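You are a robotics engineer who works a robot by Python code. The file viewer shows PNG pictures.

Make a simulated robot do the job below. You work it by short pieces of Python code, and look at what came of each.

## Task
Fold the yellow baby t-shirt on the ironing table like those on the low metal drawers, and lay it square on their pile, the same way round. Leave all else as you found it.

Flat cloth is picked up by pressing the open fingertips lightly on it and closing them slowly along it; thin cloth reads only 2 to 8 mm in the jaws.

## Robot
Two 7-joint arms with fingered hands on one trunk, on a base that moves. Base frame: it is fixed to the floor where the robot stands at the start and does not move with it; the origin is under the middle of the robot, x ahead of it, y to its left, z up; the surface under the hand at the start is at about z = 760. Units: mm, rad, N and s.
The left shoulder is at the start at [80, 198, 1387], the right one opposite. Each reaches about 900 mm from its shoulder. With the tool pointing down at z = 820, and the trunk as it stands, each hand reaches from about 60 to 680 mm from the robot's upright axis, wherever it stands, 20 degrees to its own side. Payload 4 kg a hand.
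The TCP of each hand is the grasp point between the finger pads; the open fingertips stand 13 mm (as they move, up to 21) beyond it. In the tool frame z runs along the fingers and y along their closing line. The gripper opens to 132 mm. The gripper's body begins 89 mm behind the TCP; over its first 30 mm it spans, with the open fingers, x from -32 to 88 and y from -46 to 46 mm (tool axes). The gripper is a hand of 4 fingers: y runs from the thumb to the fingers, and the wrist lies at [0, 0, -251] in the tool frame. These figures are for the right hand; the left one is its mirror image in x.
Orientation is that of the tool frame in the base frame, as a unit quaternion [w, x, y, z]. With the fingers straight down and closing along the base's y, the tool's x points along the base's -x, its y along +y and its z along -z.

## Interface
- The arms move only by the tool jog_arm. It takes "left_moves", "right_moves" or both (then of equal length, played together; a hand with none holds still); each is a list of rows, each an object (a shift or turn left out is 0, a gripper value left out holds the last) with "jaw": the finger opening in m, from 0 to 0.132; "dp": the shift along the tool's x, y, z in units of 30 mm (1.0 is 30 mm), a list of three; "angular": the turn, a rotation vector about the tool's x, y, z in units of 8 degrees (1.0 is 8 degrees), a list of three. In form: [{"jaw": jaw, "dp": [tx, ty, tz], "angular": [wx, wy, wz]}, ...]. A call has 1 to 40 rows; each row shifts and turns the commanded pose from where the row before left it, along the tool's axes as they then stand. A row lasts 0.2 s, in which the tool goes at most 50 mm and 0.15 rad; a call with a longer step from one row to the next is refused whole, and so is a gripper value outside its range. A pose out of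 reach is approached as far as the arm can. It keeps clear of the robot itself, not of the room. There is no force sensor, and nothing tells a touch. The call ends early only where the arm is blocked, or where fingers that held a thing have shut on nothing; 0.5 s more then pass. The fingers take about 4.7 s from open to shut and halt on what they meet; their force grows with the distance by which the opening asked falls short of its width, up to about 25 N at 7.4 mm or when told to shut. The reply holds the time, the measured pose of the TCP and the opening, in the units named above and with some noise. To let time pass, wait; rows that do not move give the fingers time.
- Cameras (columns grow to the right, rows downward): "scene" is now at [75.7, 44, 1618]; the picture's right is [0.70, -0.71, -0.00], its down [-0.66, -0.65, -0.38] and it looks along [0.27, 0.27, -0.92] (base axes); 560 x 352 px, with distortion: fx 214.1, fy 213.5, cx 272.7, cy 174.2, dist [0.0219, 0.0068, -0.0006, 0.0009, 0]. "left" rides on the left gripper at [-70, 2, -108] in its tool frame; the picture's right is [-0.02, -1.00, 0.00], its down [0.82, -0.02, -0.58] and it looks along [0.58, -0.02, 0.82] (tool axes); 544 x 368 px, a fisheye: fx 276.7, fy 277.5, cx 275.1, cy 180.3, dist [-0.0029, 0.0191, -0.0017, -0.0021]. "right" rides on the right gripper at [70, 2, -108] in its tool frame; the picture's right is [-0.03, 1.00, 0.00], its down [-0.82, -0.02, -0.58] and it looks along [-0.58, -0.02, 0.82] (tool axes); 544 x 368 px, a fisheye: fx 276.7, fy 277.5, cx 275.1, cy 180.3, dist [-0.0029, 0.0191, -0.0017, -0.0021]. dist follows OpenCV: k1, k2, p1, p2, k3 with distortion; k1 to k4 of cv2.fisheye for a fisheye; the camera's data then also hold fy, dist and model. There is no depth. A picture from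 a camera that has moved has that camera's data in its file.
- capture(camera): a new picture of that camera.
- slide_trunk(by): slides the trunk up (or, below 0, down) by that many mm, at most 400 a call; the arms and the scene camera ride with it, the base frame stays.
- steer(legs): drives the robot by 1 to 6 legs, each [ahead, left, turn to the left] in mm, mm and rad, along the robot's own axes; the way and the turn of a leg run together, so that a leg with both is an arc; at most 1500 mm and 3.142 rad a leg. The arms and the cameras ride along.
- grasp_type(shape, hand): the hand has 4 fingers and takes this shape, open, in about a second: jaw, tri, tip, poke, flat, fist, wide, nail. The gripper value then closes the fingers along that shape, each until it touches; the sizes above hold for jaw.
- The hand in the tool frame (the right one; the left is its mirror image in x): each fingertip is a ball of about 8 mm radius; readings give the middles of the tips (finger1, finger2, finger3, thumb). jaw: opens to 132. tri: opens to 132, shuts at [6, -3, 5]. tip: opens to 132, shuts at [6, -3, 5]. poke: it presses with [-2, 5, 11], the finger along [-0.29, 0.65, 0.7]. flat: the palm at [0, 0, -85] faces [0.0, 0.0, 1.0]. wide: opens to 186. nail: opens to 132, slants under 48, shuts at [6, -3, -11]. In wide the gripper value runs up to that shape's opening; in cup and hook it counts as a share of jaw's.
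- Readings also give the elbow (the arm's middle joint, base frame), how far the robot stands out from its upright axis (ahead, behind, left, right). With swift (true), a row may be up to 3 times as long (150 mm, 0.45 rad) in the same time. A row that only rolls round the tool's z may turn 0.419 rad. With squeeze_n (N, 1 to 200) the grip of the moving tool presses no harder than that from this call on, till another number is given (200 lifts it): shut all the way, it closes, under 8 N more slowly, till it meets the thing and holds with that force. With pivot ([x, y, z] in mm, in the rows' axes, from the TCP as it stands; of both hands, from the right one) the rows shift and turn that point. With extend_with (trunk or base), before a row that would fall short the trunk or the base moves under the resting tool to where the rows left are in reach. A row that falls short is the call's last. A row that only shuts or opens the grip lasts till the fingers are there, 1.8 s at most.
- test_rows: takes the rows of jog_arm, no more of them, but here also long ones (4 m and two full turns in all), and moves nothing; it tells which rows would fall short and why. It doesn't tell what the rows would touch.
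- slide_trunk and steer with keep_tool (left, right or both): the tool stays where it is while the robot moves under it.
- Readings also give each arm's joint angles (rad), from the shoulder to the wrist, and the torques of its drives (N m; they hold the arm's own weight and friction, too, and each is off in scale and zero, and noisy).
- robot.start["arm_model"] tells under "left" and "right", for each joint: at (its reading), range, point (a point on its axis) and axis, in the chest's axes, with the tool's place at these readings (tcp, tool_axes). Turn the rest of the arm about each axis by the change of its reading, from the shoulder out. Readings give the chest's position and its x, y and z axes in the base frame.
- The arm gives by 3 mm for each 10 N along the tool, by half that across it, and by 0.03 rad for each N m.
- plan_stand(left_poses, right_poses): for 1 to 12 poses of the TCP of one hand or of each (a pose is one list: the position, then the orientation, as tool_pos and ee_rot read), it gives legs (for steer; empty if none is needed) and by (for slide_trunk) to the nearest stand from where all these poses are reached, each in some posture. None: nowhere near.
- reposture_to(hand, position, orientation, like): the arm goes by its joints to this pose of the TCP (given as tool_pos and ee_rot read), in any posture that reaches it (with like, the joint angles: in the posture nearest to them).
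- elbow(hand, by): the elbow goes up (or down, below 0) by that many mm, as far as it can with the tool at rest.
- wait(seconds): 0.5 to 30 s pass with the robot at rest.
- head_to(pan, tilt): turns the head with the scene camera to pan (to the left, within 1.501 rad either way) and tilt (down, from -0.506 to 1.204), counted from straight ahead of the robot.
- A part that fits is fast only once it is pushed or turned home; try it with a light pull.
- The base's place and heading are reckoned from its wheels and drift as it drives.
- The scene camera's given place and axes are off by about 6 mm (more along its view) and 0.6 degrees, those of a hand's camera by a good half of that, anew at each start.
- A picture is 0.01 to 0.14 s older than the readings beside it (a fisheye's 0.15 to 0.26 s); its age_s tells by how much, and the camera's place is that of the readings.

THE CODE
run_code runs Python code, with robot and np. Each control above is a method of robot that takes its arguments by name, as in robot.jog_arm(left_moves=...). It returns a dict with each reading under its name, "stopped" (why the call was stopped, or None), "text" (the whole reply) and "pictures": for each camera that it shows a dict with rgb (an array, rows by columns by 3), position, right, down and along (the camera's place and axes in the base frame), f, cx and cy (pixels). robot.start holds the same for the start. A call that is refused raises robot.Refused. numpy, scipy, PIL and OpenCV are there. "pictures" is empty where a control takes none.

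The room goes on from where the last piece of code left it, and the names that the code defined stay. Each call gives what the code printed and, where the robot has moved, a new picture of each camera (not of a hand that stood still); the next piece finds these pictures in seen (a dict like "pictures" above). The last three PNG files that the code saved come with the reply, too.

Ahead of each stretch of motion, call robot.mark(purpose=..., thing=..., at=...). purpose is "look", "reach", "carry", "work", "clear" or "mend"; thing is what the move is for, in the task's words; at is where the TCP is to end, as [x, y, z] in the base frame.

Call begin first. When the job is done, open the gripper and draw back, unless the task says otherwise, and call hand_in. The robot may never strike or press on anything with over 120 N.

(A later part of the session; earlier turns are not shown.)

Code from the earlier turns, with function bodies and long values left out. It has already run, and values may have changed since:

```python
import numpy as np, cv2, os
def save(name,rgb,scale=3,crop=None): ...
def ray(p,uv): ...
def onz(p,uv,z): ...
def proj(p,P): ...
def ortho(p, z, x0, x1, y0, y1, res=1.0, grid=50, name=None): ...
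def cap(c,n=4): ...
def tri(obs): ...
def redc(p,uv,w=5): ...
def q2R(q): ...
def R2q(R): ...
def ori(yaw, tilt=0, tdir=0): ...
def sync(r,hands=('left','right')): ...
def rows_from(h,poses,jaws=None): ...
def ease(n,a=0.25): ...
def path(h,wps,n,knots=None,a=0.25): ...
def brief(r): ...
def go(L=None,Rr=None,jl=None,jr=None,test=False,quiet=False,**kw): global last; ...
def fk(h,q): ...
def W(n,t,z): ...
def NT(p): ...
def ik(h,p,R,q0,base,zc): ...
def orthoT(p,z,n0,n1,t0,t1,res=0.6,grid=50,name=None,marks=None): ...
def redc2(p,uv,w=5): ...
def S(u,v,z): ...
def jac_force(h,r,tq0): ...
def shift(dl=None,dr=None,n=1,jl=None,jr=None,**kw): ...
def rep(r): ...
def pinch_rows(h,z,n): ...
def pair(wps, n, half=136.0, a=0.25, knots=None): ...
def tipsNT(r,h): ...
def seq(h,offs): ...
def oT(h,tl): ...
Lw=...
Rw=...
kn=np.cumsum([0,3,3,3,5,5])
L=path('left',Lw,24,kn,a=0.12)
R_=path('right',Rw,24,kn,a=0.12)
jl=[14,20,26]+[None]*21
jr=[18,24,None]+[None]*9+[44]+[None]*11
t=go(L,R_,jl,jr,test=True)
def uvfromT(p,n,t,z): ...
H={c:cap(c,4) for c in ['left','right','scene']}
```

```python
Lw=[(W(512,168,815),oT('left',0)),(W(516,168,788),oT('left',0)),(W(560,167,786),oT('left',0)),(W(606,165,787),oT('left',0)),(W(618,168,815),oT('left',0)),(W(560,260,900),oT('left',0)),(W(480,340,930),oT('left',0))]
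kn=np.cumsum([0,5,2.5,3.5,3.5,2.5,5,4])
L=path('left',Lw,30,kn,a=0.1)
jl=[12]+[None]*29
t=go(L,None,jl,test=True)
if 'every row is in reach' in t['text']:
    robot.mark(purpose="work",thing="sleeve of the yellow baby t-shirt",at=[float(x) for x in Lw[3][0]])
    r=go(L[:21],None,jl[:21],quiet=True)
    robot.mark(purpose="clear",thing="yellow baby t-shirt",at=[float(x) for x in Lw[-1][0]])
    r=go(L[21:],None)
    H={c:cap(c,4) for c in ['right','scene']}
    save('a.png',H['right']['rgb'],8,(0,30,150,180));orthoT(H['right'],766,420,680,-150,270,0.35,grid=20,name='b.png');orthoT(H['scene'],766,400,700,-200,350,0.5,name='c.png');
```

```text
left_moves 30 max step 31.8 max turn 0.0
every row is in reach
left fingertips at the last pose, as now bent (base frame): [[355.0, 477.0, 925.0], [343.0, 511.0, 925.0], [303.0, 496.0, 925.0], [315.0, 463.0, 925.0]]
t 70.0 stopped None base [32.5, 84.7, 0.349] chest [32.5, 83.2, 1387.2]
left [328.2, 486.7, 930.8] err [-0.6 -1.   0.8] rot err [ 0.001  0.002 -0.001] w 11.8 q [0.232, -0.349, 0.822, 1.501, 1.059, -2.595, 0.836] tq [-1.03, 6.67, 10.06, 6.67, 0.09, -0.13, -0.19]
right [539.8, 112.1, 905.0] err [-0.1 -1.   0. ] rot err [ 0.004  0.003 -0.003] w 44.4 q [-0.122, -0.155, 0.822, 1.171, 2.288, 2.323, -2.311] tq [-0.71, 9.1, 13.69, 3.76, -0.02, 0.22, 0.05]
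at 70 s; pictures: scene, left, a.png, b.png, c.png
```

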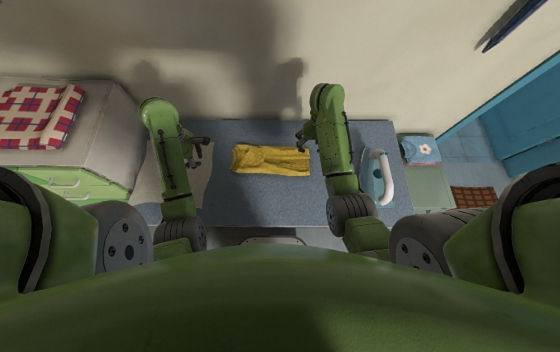

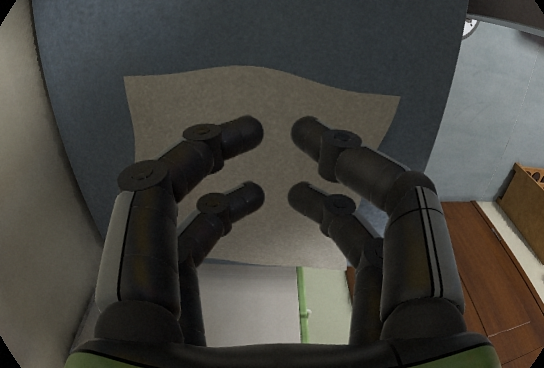

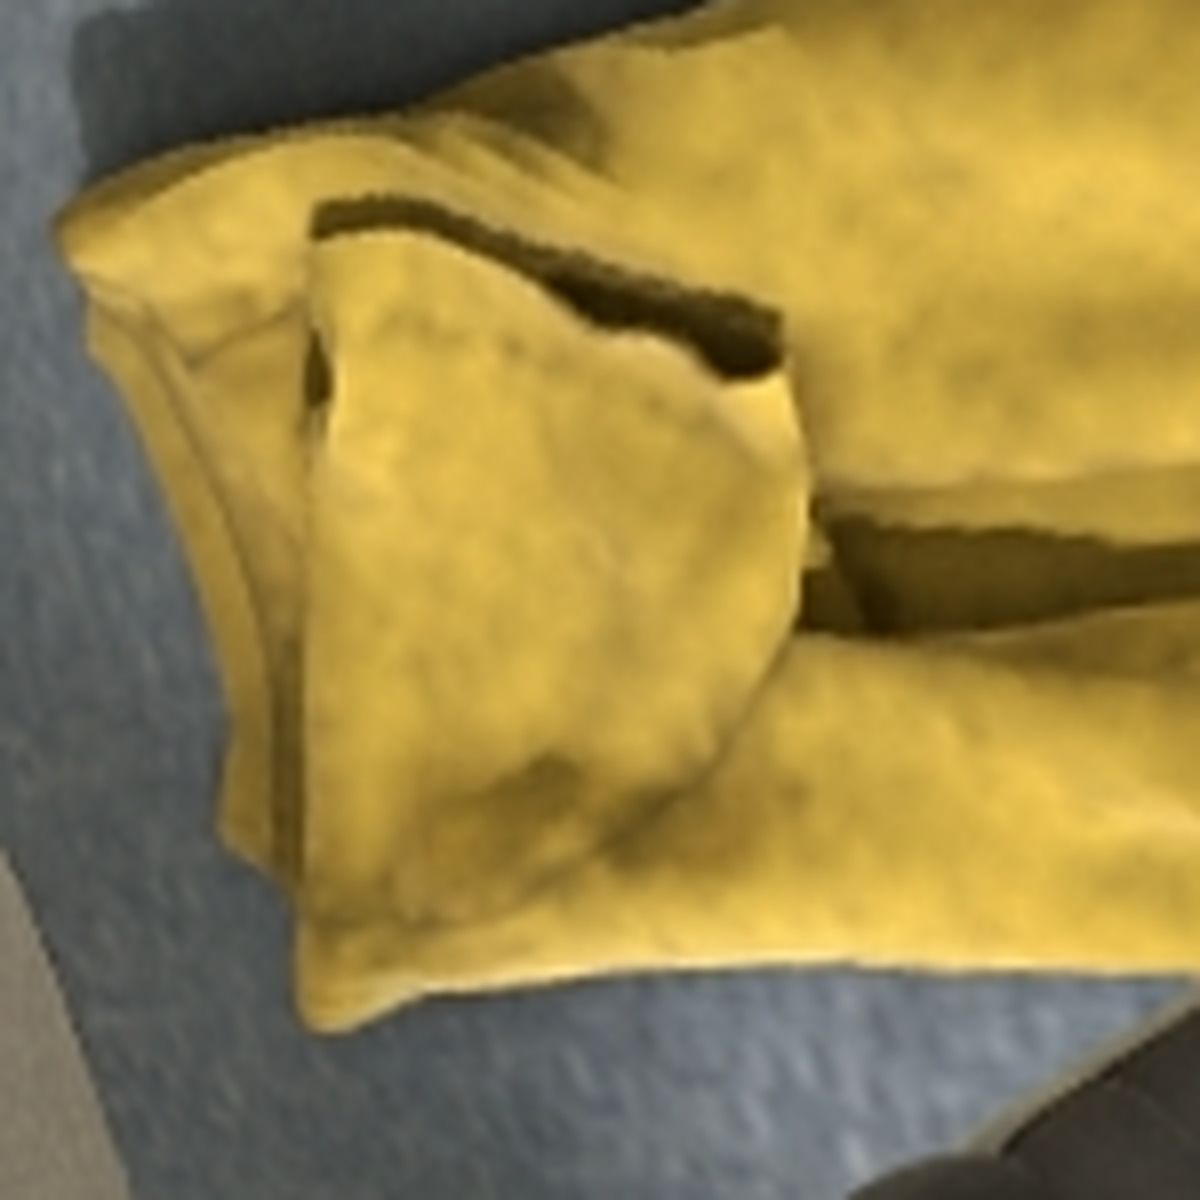

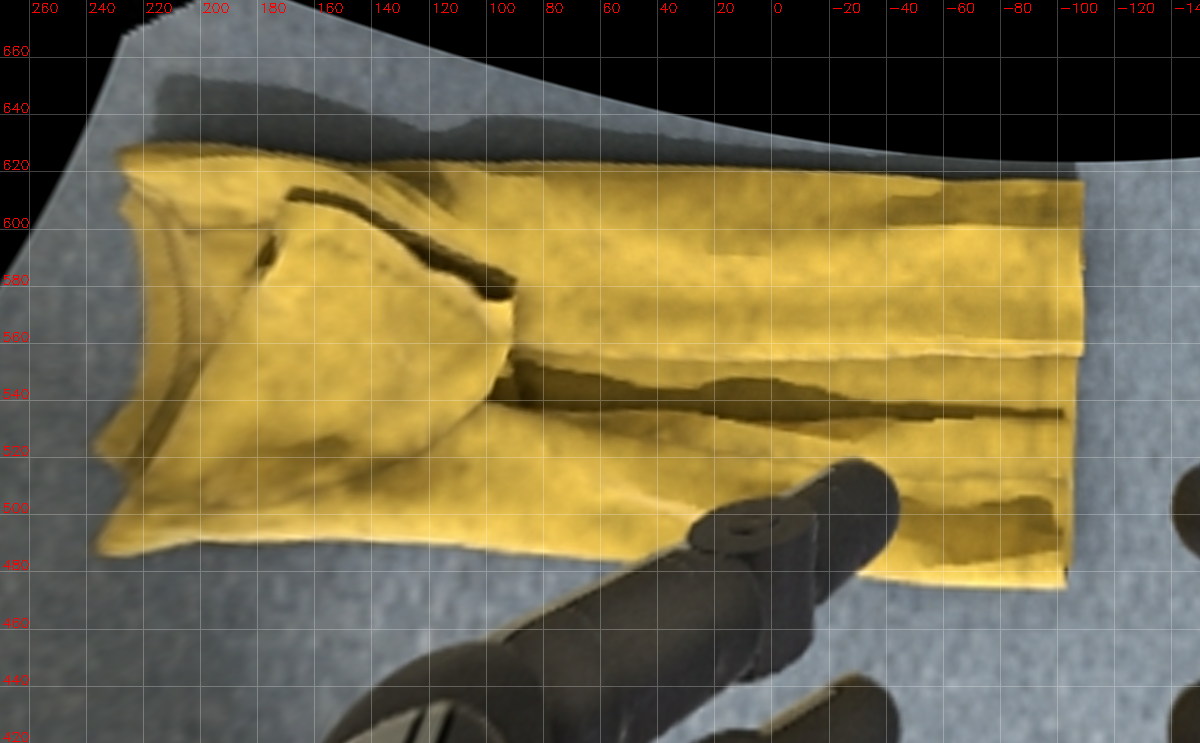

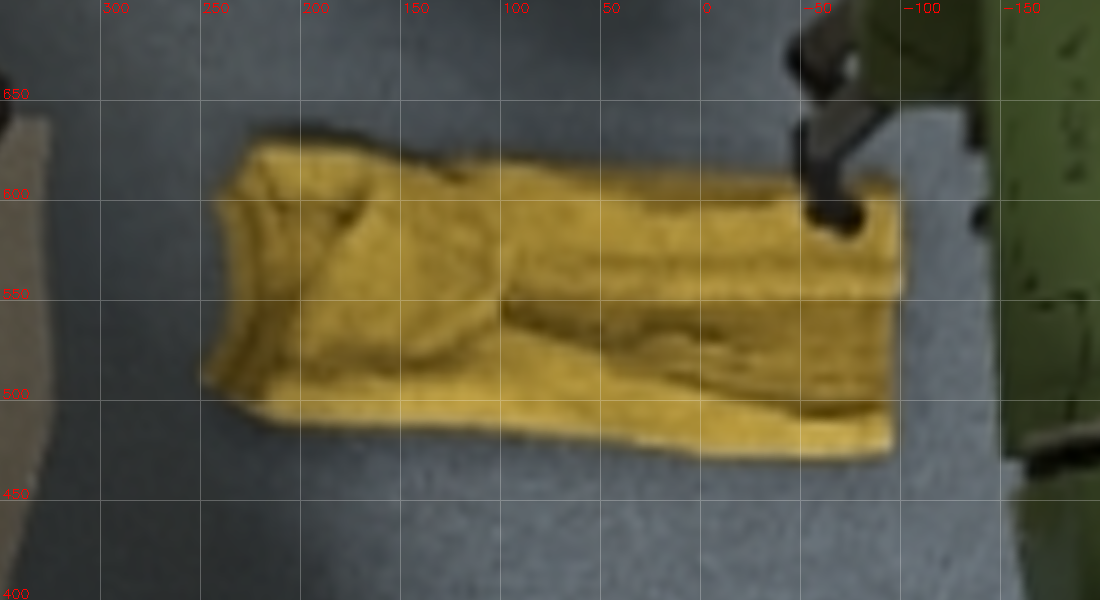

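```python
YH=198.1
gR=W(545,-74,783)
R_=path('right',[(gR,ori(YH))],8)
robot.mark(purpose="reach",thing="hem of the yellow baby t-shirt",at=[float(x) for x in W(545,-74,777)])
r=go(None,R_,None,[40]+[None]*7)
tq0={h:np.array(r[h+'_joint torques']) for h in ['left','right']}
H={c:cap(c,3) for c in ['right']}
print(tipsNT(r,'right').round(1))
orthoT(H['right'],767,450,640,-140,40,0.22,grid=20,name='b.png',marks=tipsNT(r,'right').tolist());
```

```text
t 72.0 stopped None base [32.5, 84.7, 0.349] chest [32.6, 83.4, 1387.2]
left [328.4, 486.7, 930.8] err [-0.4 -1.   0.8] rot err [ 0.001  0.002 -0.001] w 11.8 q [0.232, -0.349, 0.822, 1.501, 1.058, -2.595, 0.838] tq [-0.58, 5.99, 9.91, 6.9, 0.19, -0.08, -0.21]
right [535.5, 122.7, 783.4] err [-0.5 -0.7  0.4] rot err [-0.002  0.002 -0.003] w 41.1 q [-0.152, 0.0, 0.473, 1.051, 2.559, 1.843, -1.965] tq [-0.41, 9.73, 13.04, 3.7, 0.08, 0.08, 0.07]
[[ 561.3 -103.   778.1]
 [ 525.1 -101.1  778.6]
 [ 526.9  -45.7  778.9]
 [ 562.9  -47.8  778.4]]
at 72 s; pictures: scene, right, b.png
```

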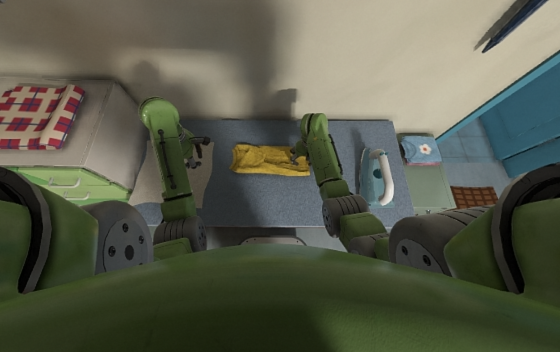

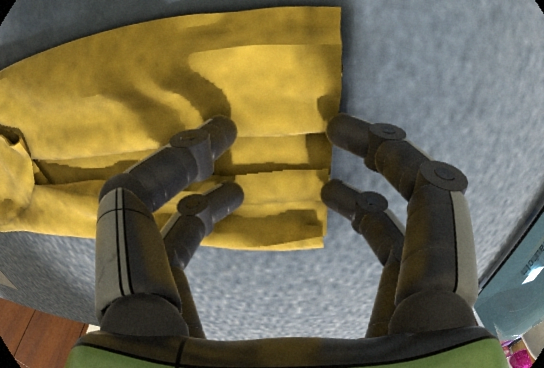

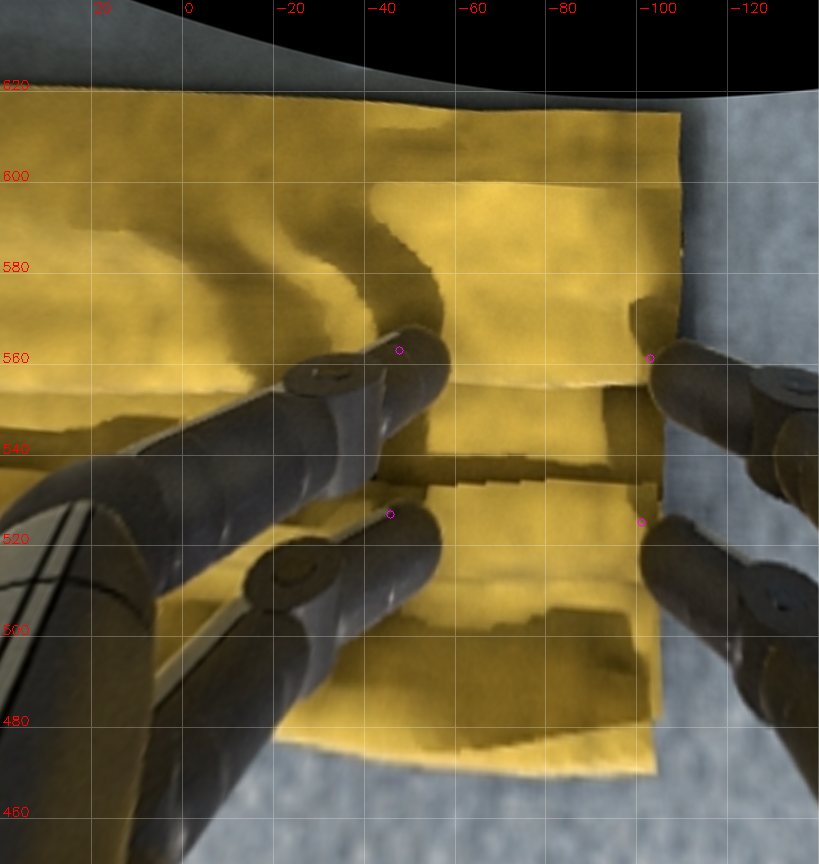

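```python
offs=[(0,5,-2),(0,6,-6),(0,6,-8),(0,9,-8),(0,12,-8),(0,15,-8),(0,18,-8),(0,21,-8),(0,21,-8)]
js=[None,None,None,34,28,22,16,0,0]
r=go(None,seq('right',offs),None,js); rep(r)
H={c:cap(c,3) for c in ['right','scene']}
save('a.png',H['right']['rgb'],3.5,(100,0,440,300));orthoT(H['scene'],766,400,700,-200,350,0.5,name='c.png');
```

```text
t 74.1 stopped None base [32.5, 84.7, 0.349] chest [32.1, 83.0, 1387.3]
left [328.2, 486.5, 930.9] err [-0.6 -1.2  0.9] rot err [ 0.001  0.002 -0.001] w 11.8 q [0.232, -0.349, 0.822, 1.499, 1.058, -2.595, 0.838] tq [-0.62, 6.3, 9.73, 6.84, 0.17, -0.03, -0.22]
right [529.1, 142.7, 776.5] err [ 0.5 -0.4  1.5] rot err [-0.002 -0.002 -0.003] w 16.3 q [-0.202, 0.033, 0.442, 1.023, 2.573, 1.808, -1.897] tq [-1.29, 9.02, 11.02, 2.99, 0.27, 0.26, -0.02]
left cmd z 930.0 z 930.9 w 11.8 F -0.0 [[-17.9, 14.2, 5.4], [18.1, 13.2, 4.9], [18.0, -13.5, 5.2], [-17.8, -14.3, 5.0]]
right cmd z 775.0 z 776.5 w 16.3 F 3.1 [[17.8, 9.5, 0.5], [-18.4, 8.9, 1.5], [-18.6, -8.7, 2.5], [18.5, -9.9, 2.0]]
at 74 s; pictures: scene, right, a.png, c.png
```

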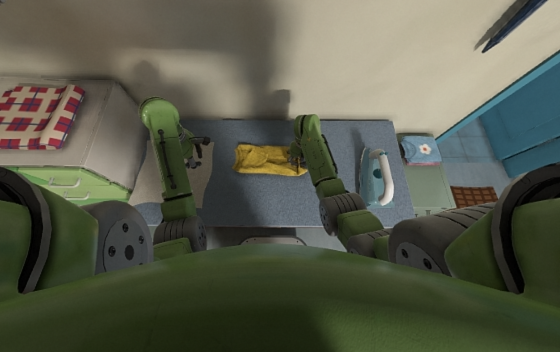

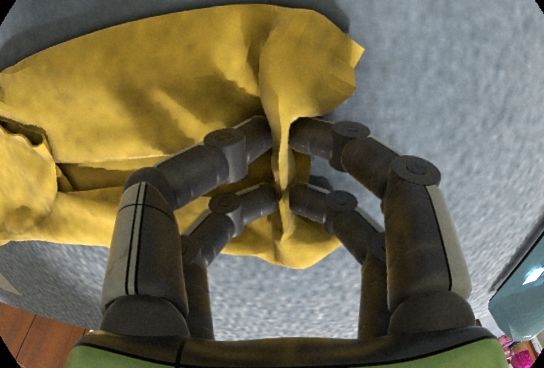

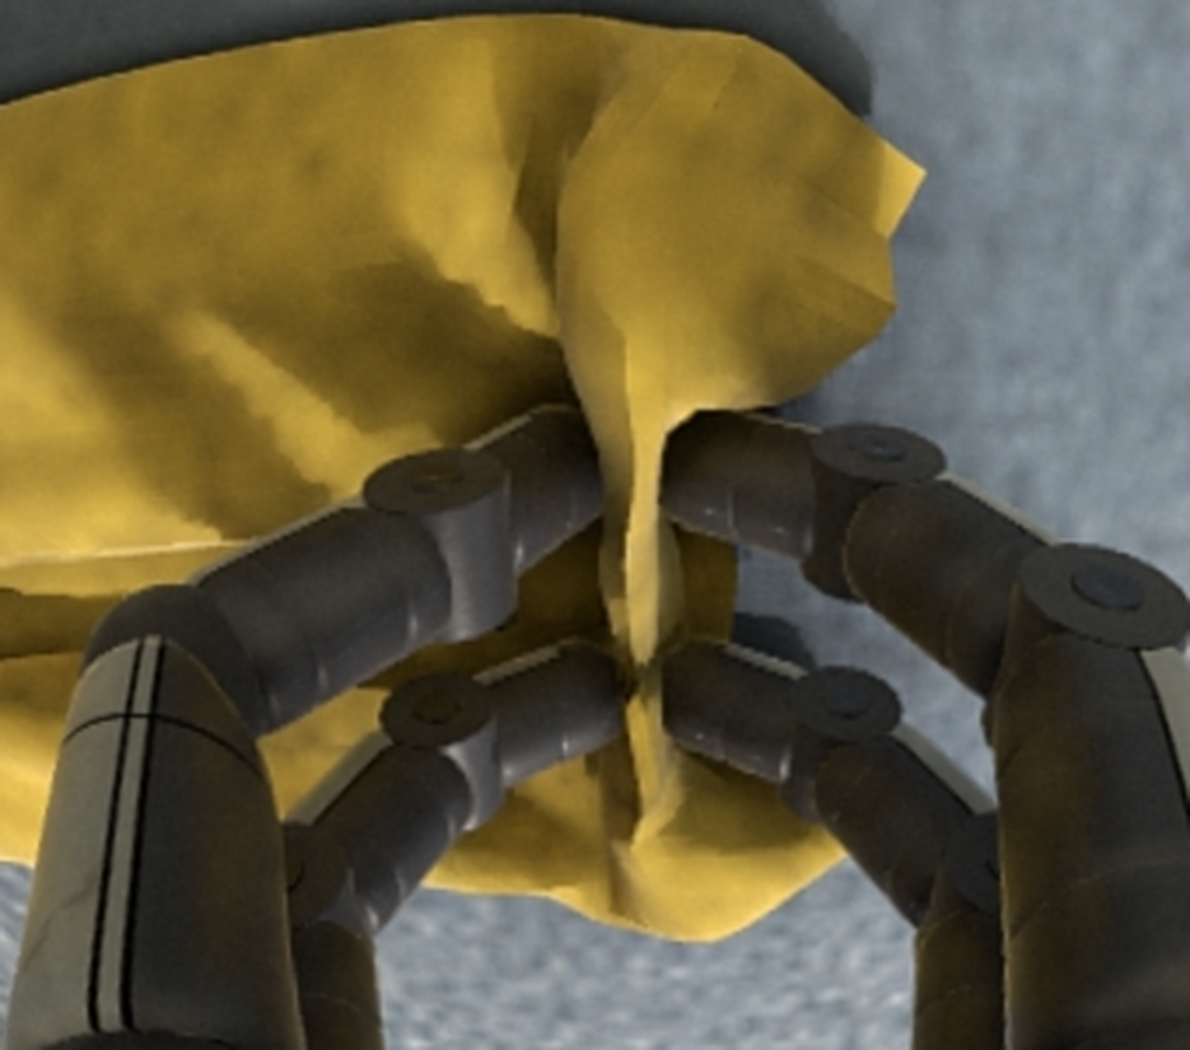

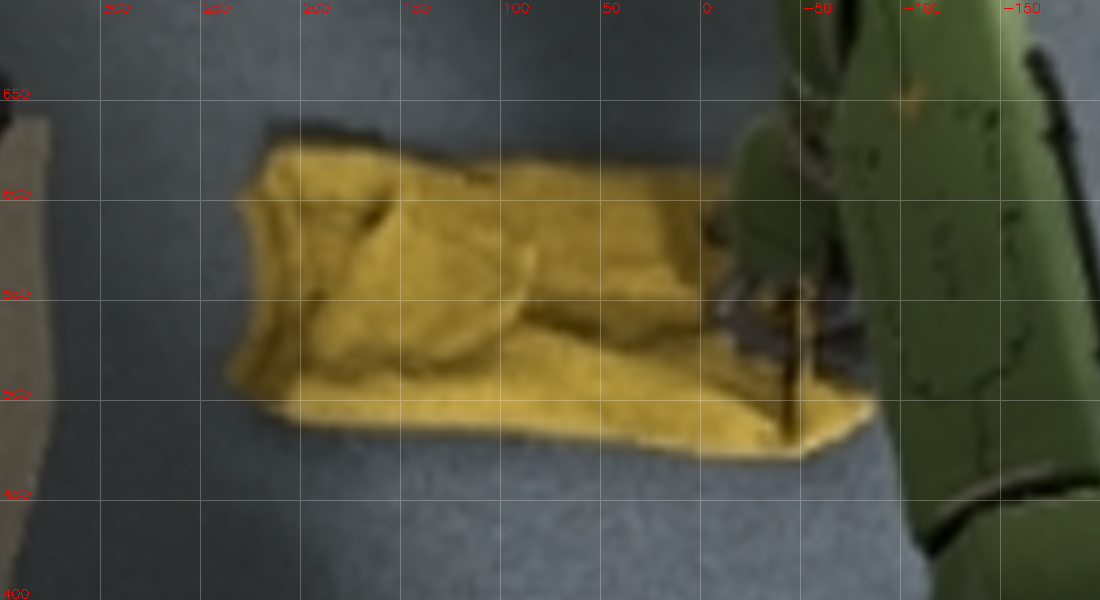

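```python
def oH(tl): return ori(YH,tl,110.7-2.6)
Rw=[(W(546,-42,812),oH(-4)),(W(548,-2,856),oH(-3)),(W(551,62,876),oH(0)),(W(554,124,850),oH(5)),(W(556,160,806),oH(8))]
R_=path('right',Rw,22,a=0.2)
L=path('left',[(W(400,400,960),None)],22)
t=go(L,R_,test=True)
if 'every row is in reach' in t['text']:
    robot.mark(purpose="work",thing="hem of the yellow baby t-shirt",at=[float(x) for x in Rw[-1][0]])
    r=go(L[:13],R_[:13])
    H={c:cap(c,3) for c in ['right','scene']}
    save('a.png',H['right']['rgb'],2.5);orthoT(H['scene'],766,400,700,-200,350,0.5,name='c.png');
```

```text
left_moves 22 max step 6.1 max turn 0.0
right_moves 22 max step 16.9 max turn 0.024
every row is in reach
left fingertips at the last pose, as now bent (base frame): [[252.0, 503.0, 955.0], [239.0, 536.0, 955.0], [213.0, 527.0, 955.0], [226.0, 493.0, 955.0]]
right fingertips at the last pose, as now bent (base frame): [[484.0, 343.0, 807.0], [450.0, 331.0, 806.0], [444.0, 348.0, 804.0], [478.0, 361.0, 804.0]]
t 77.8 stopped None base [32.5, 84.7, 0.349] chest [32.1, 84.0, 1392.3]
left [269.0, 504.8, 948.8] err [-0.6 -0.1  0.3] rot err [ 0.001  0.002 -0.001] w 11.8 q [0.384, -0.559, 0.998, 1.536, 1.066, -2.604, 0.693] tq [-0.62, 4.43, 9.58, 6.88, 0.18, -0.03, -0.22]
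right [490.5, 261.7, 876.0] err [ 0.4 -1.4  1.2] rot err [ 0.005 -0.003 -0.003] w 14.8 q [-0.473, 0.134, 0.534, 1.058, 2.388, 2.143, -1.806] tq [-0.51, 12.13, 14.31, 3.84, 0.08, 0.24, 0.0]
at 78 s; pictures: scene, right, left, a.png, c.png
```

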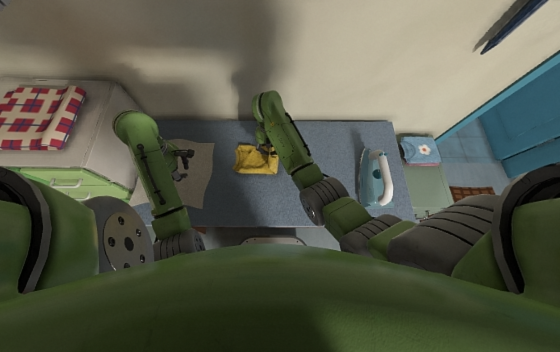

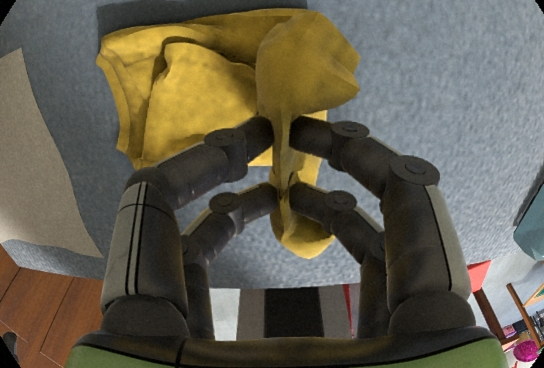

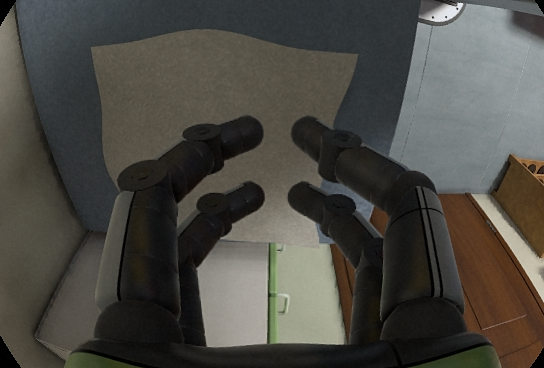

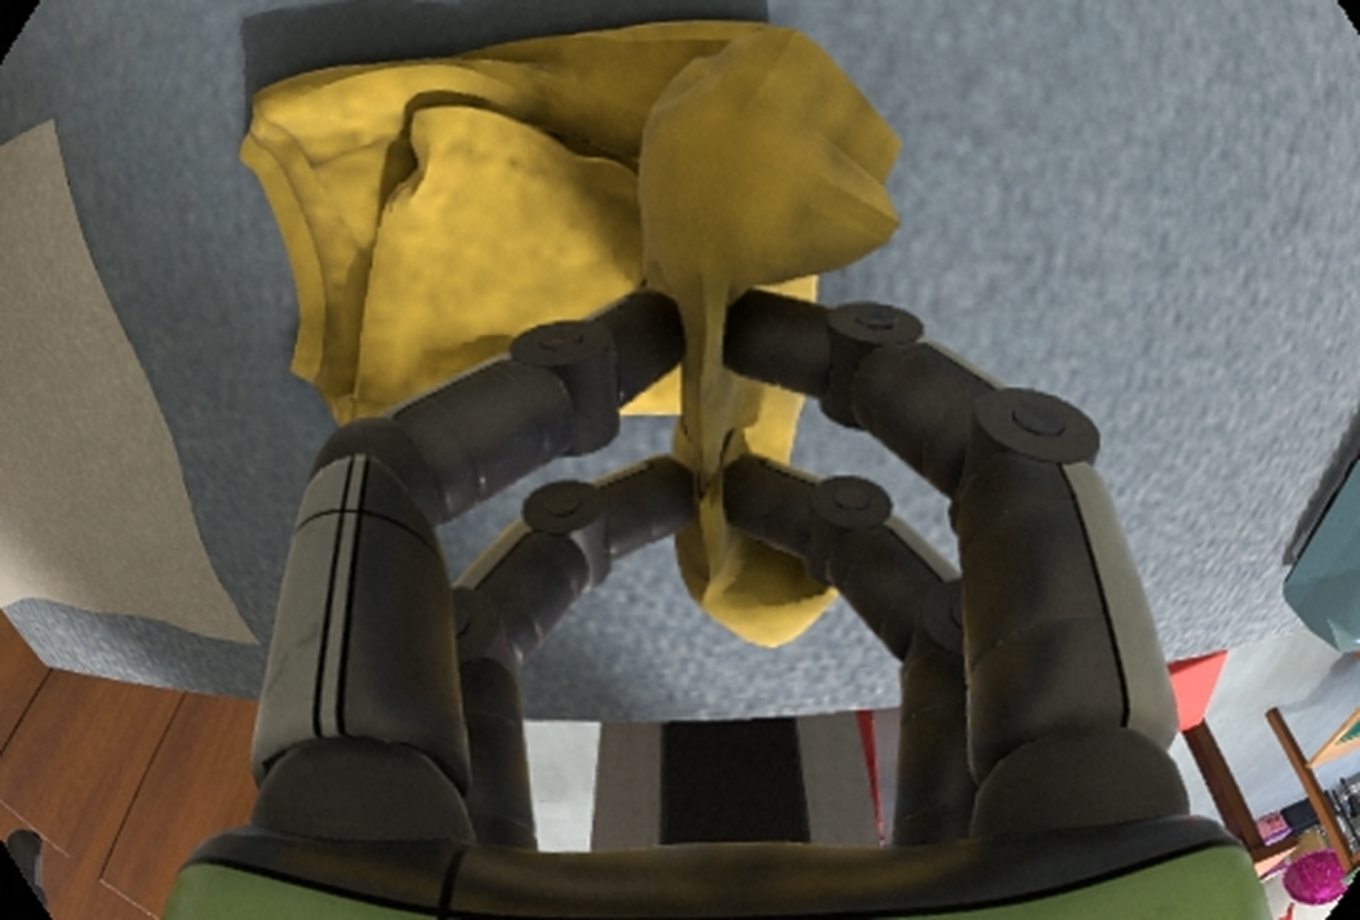

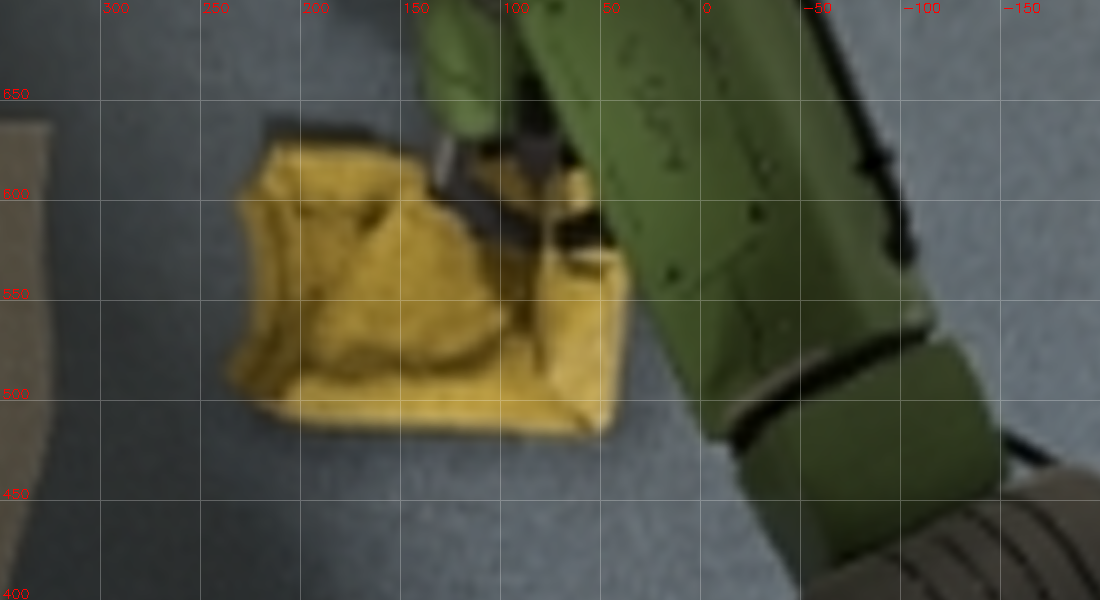

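```python
r=go(L[13:],R_[13:])
H={c:cap(c,3) for c in ['right','scene']}
save('a.png',H['right']['rgb'],2.5);orthoT(H['scene'],770,400,700,-50,350,0.4,name='c.png');orthoT(H['right'],775,440,660,0,280,0.3,grid=20,name='b.png');
```

```text
t 80.8 stopped None base [32.5, 84.7, 0.349] chest [32.1, 84.4, 1390.7]
left [232.6, 514.7, 959.8] err [-0.2 -0.9 -0.2] rot err [ 0.001  0.002 -0.001] w 11.8 q [0.492, -0.723, 1.178, 1.504, 1.031, -2.562, 0.55] tq [-0.94, 2.79, 9.85, 7.22, 0.11, -0.03, -0.21]
right [463.3, 345.9, 806.7] err [-0.3 -0.3  0.7] rot err [ 0.006  0.001 -0.002] w 14.4 q [-0.668, 0.642, 0.101, 0.614, 2.505, 1.735, -1.381] tq [-1.02, 17.71, 13.82, 2.88, -0.06, 0.21, 0.0]
at 82 s; pictures: scene, right, left, a.png, c.png, b.png
```

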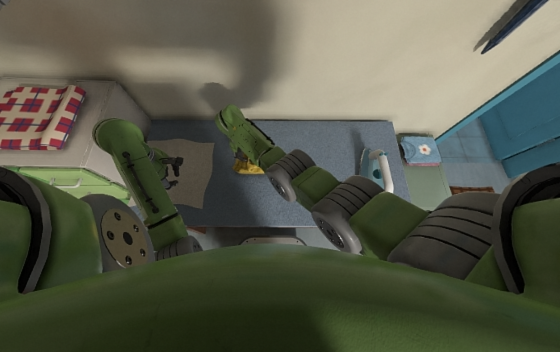

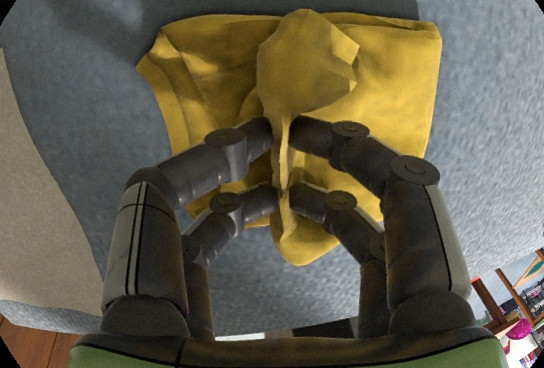

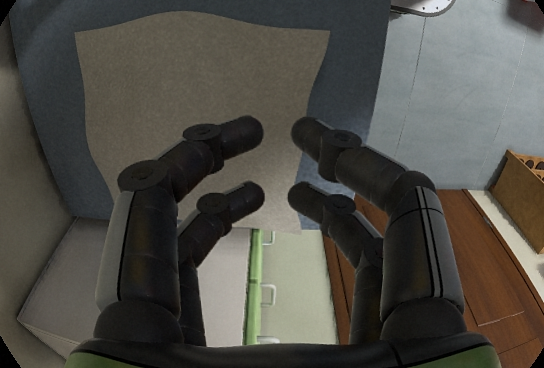

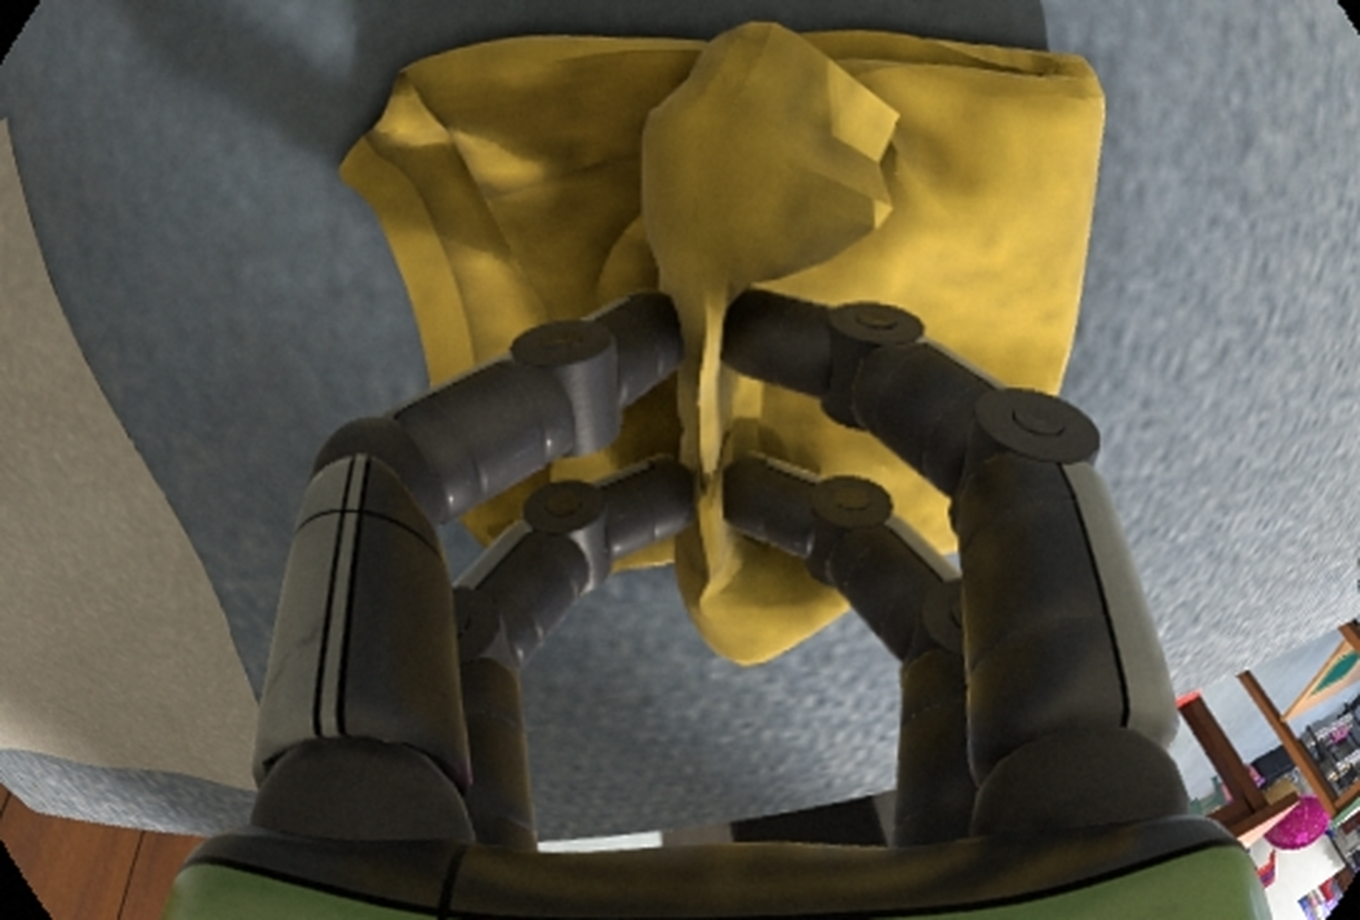

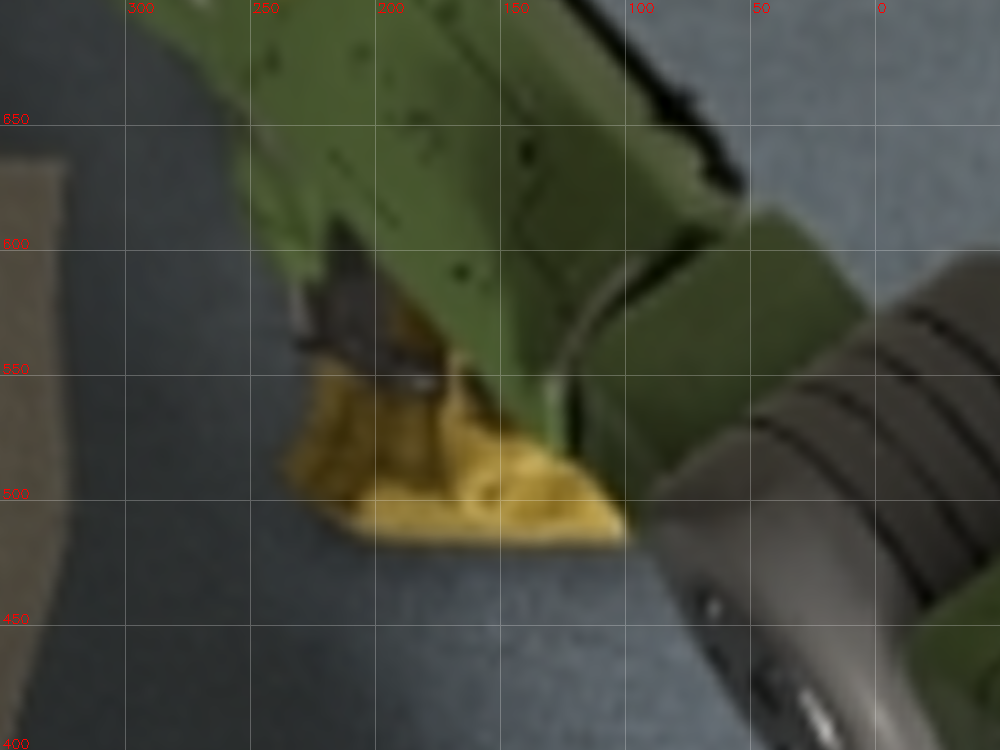

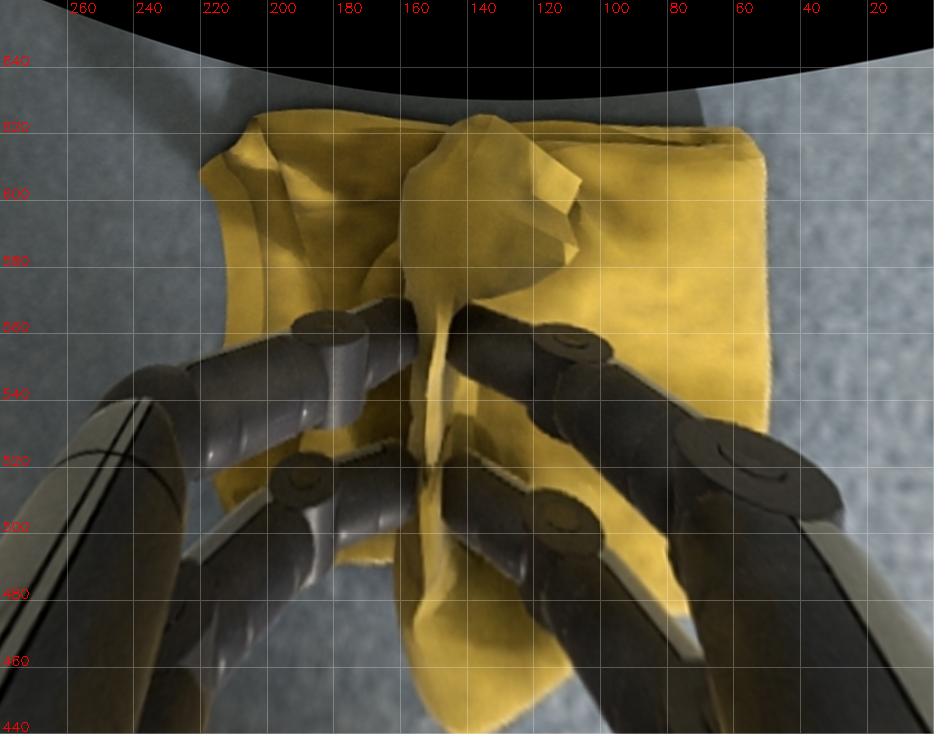

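```python
Rw=[(W(556,168,798),oH(7)),(W(557,185,796),oH(4)),(W(559,232,793),oH(-6)),(W(559,240,820),oH(-8)),(W(556,180,885),oH(-4)),(W(552,110,910),oH(0))]
kn=np.cumsum([0,3,2.5,5,2.5,4,4])
R_=path('right',Rw,25,kn,a=0.1)
jr=[None,20,26]+[None]*22
t=go(None,R_,None,jr,test=True)
if 'every row is in reach' in t['text']:
    robot.mark(purpose="work",thing="hem of the yellow baby t-shirt",at=[float(x) for x in Rw[2][0]])
    r=go(None,R_,None,jr)
    H={c:cap(c,4) for c in ['right','scene']}
    save('a.png',H['right']['rgb'],4,(100,0,400,220));orthoT(H['scene'],770,400,700,-50,350,0.4,name='c.png');orthoT(H['right'],772,440,660,0,280,0.3,grid=20,name='b.png');
```

```text
right_moves 25 max step 24.2 max turn 0.032
every row is in reach
right fingertips at the last pose, as now bent (base frame): [[497.0, 294.0, 909.0], [463.0, 283.0, 908.0], [458.0, 300.0, 909.0], [492.0, 312.0, 908.0]]
t 91.1 stopped None base [32.5, 84.7, 0.349] chest [32.2, 84.0, 1390.7]
left [232.8, 514.7, 959.8] err [ 0.  -0.9 -0.2] rot err [ 0.001  0.002 -0.001] w 11.8 q [0.494, -0.721, 1.178, 1.503, 1.031, -2.562, 0.548] tq [-0.6, 2.95, 9.77, 7.19, 0.19, -0.06, -0.23]
right [477.6, 296.7, 911.0] err [ 0.1 -1.3  1. ] rot err [ 0.001  0.004 -0.003] w 26.3 q [-0.534, 0.202, 0.546, 1.058, 2.325, 2.269, -1.819] tq [-0.59, 13.5, 14.66, 3.77, -0.02, 0.22, 0.01]
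at 91 s; pictures: scene, right, a.png, c.png, b.png
```

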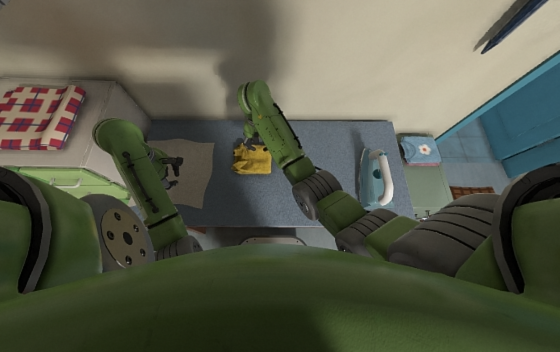

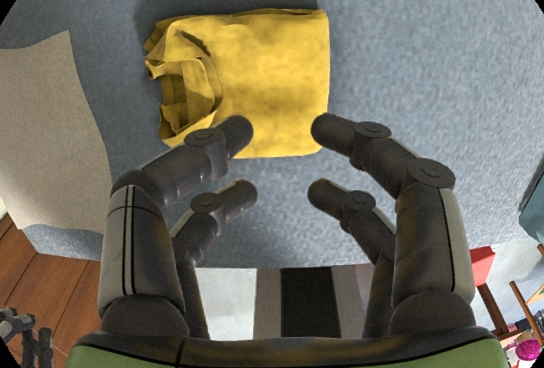

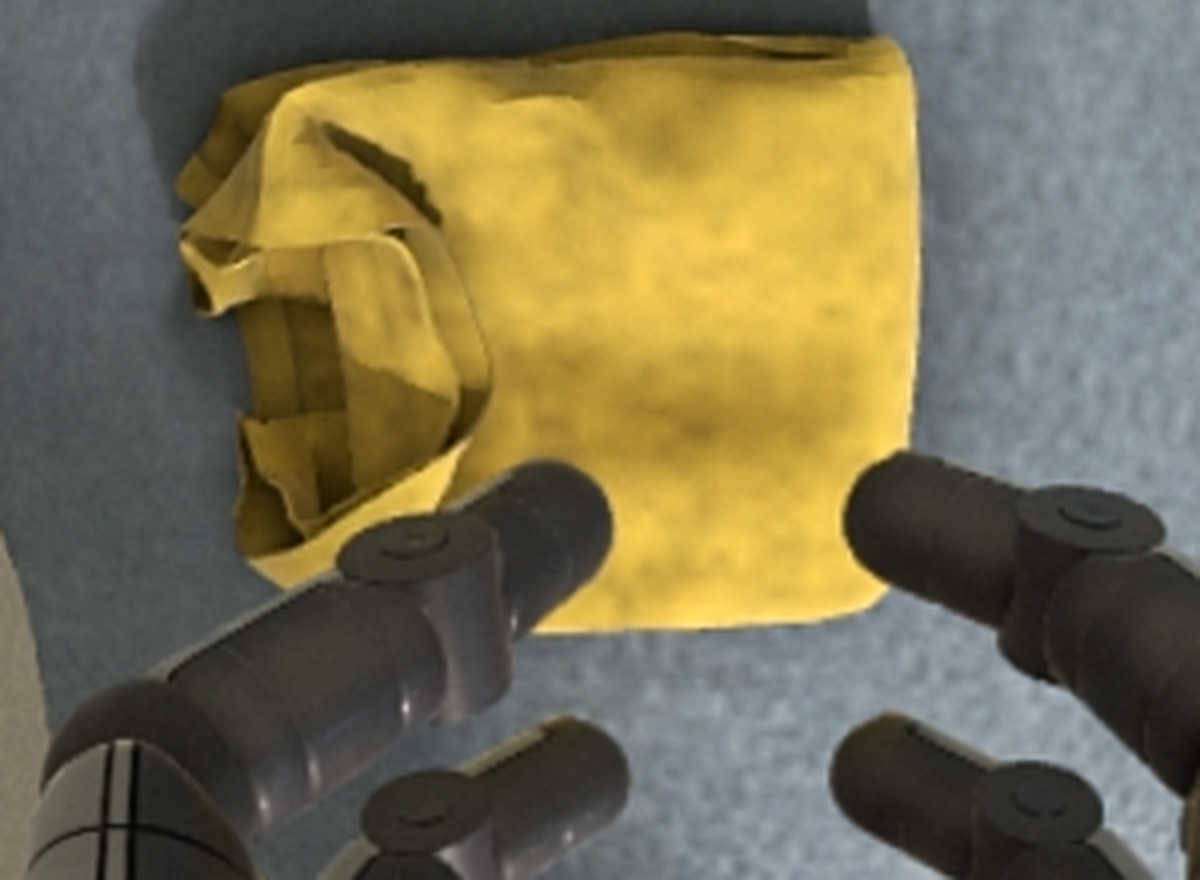

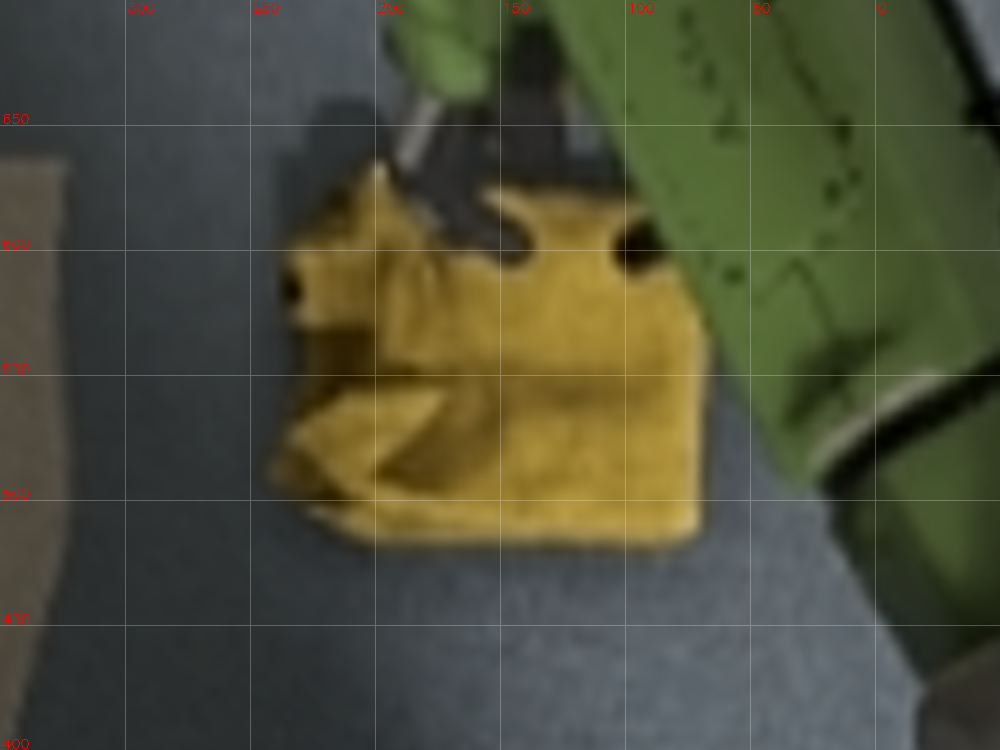

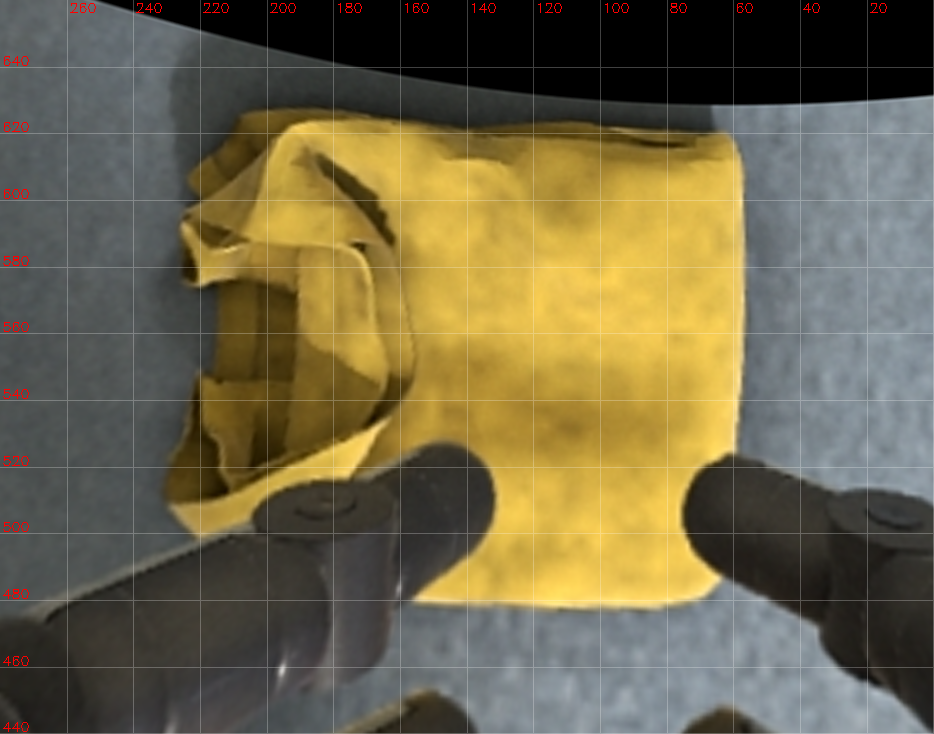

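```python
Rw=[(W(556,168,825),oH(-13)),(W(557,176,793),oH(-15)),(W(558,212,791),oH(-15))]
kn=np.cumsum([0,6,3,4])
R_=path('right',Rw,16,kn,a=0.15)
robot.mark(purpose="mend",thing="hem of the yellow baby t-shirt",at=[float(x) for x in W(559,247,789)])
r=go(None,R_)
H={c:cap(c,3) for c in ['right']}
save('a.png',H['right']['rgb'],2.5)
```

```text
t 93.4 stopped None base [32.5, 84.7, 0.349] chest [32.1, 84.1, 1390.7]
left [232.7, 514.7, 959.9] err [-0.1 -0.9 -0.1] rot err [ 0.001  0.002 -0.001] w 11.8 q [0.494, -0.723, 1.178, 1.504, 1.031, -2.562, 0.548] tq [-0.62, 3.03, 9.74, 6.9, 0.19, -0.06, -0.22]
right [459.6, 357.7, 803.1] err [ 12.6 -37.9  12.1] rot err [-0.015 -0.007 -0.001] w 26.3 q [-0.539, 0.37, 0.194, 0.916, 2.873, 1.606, -1.51] tq [-0.46, 14.32, 14.28, 3.78, 0.14, 0.2, 0.04]
at 94 s; pictures: scene, right, a.png
```

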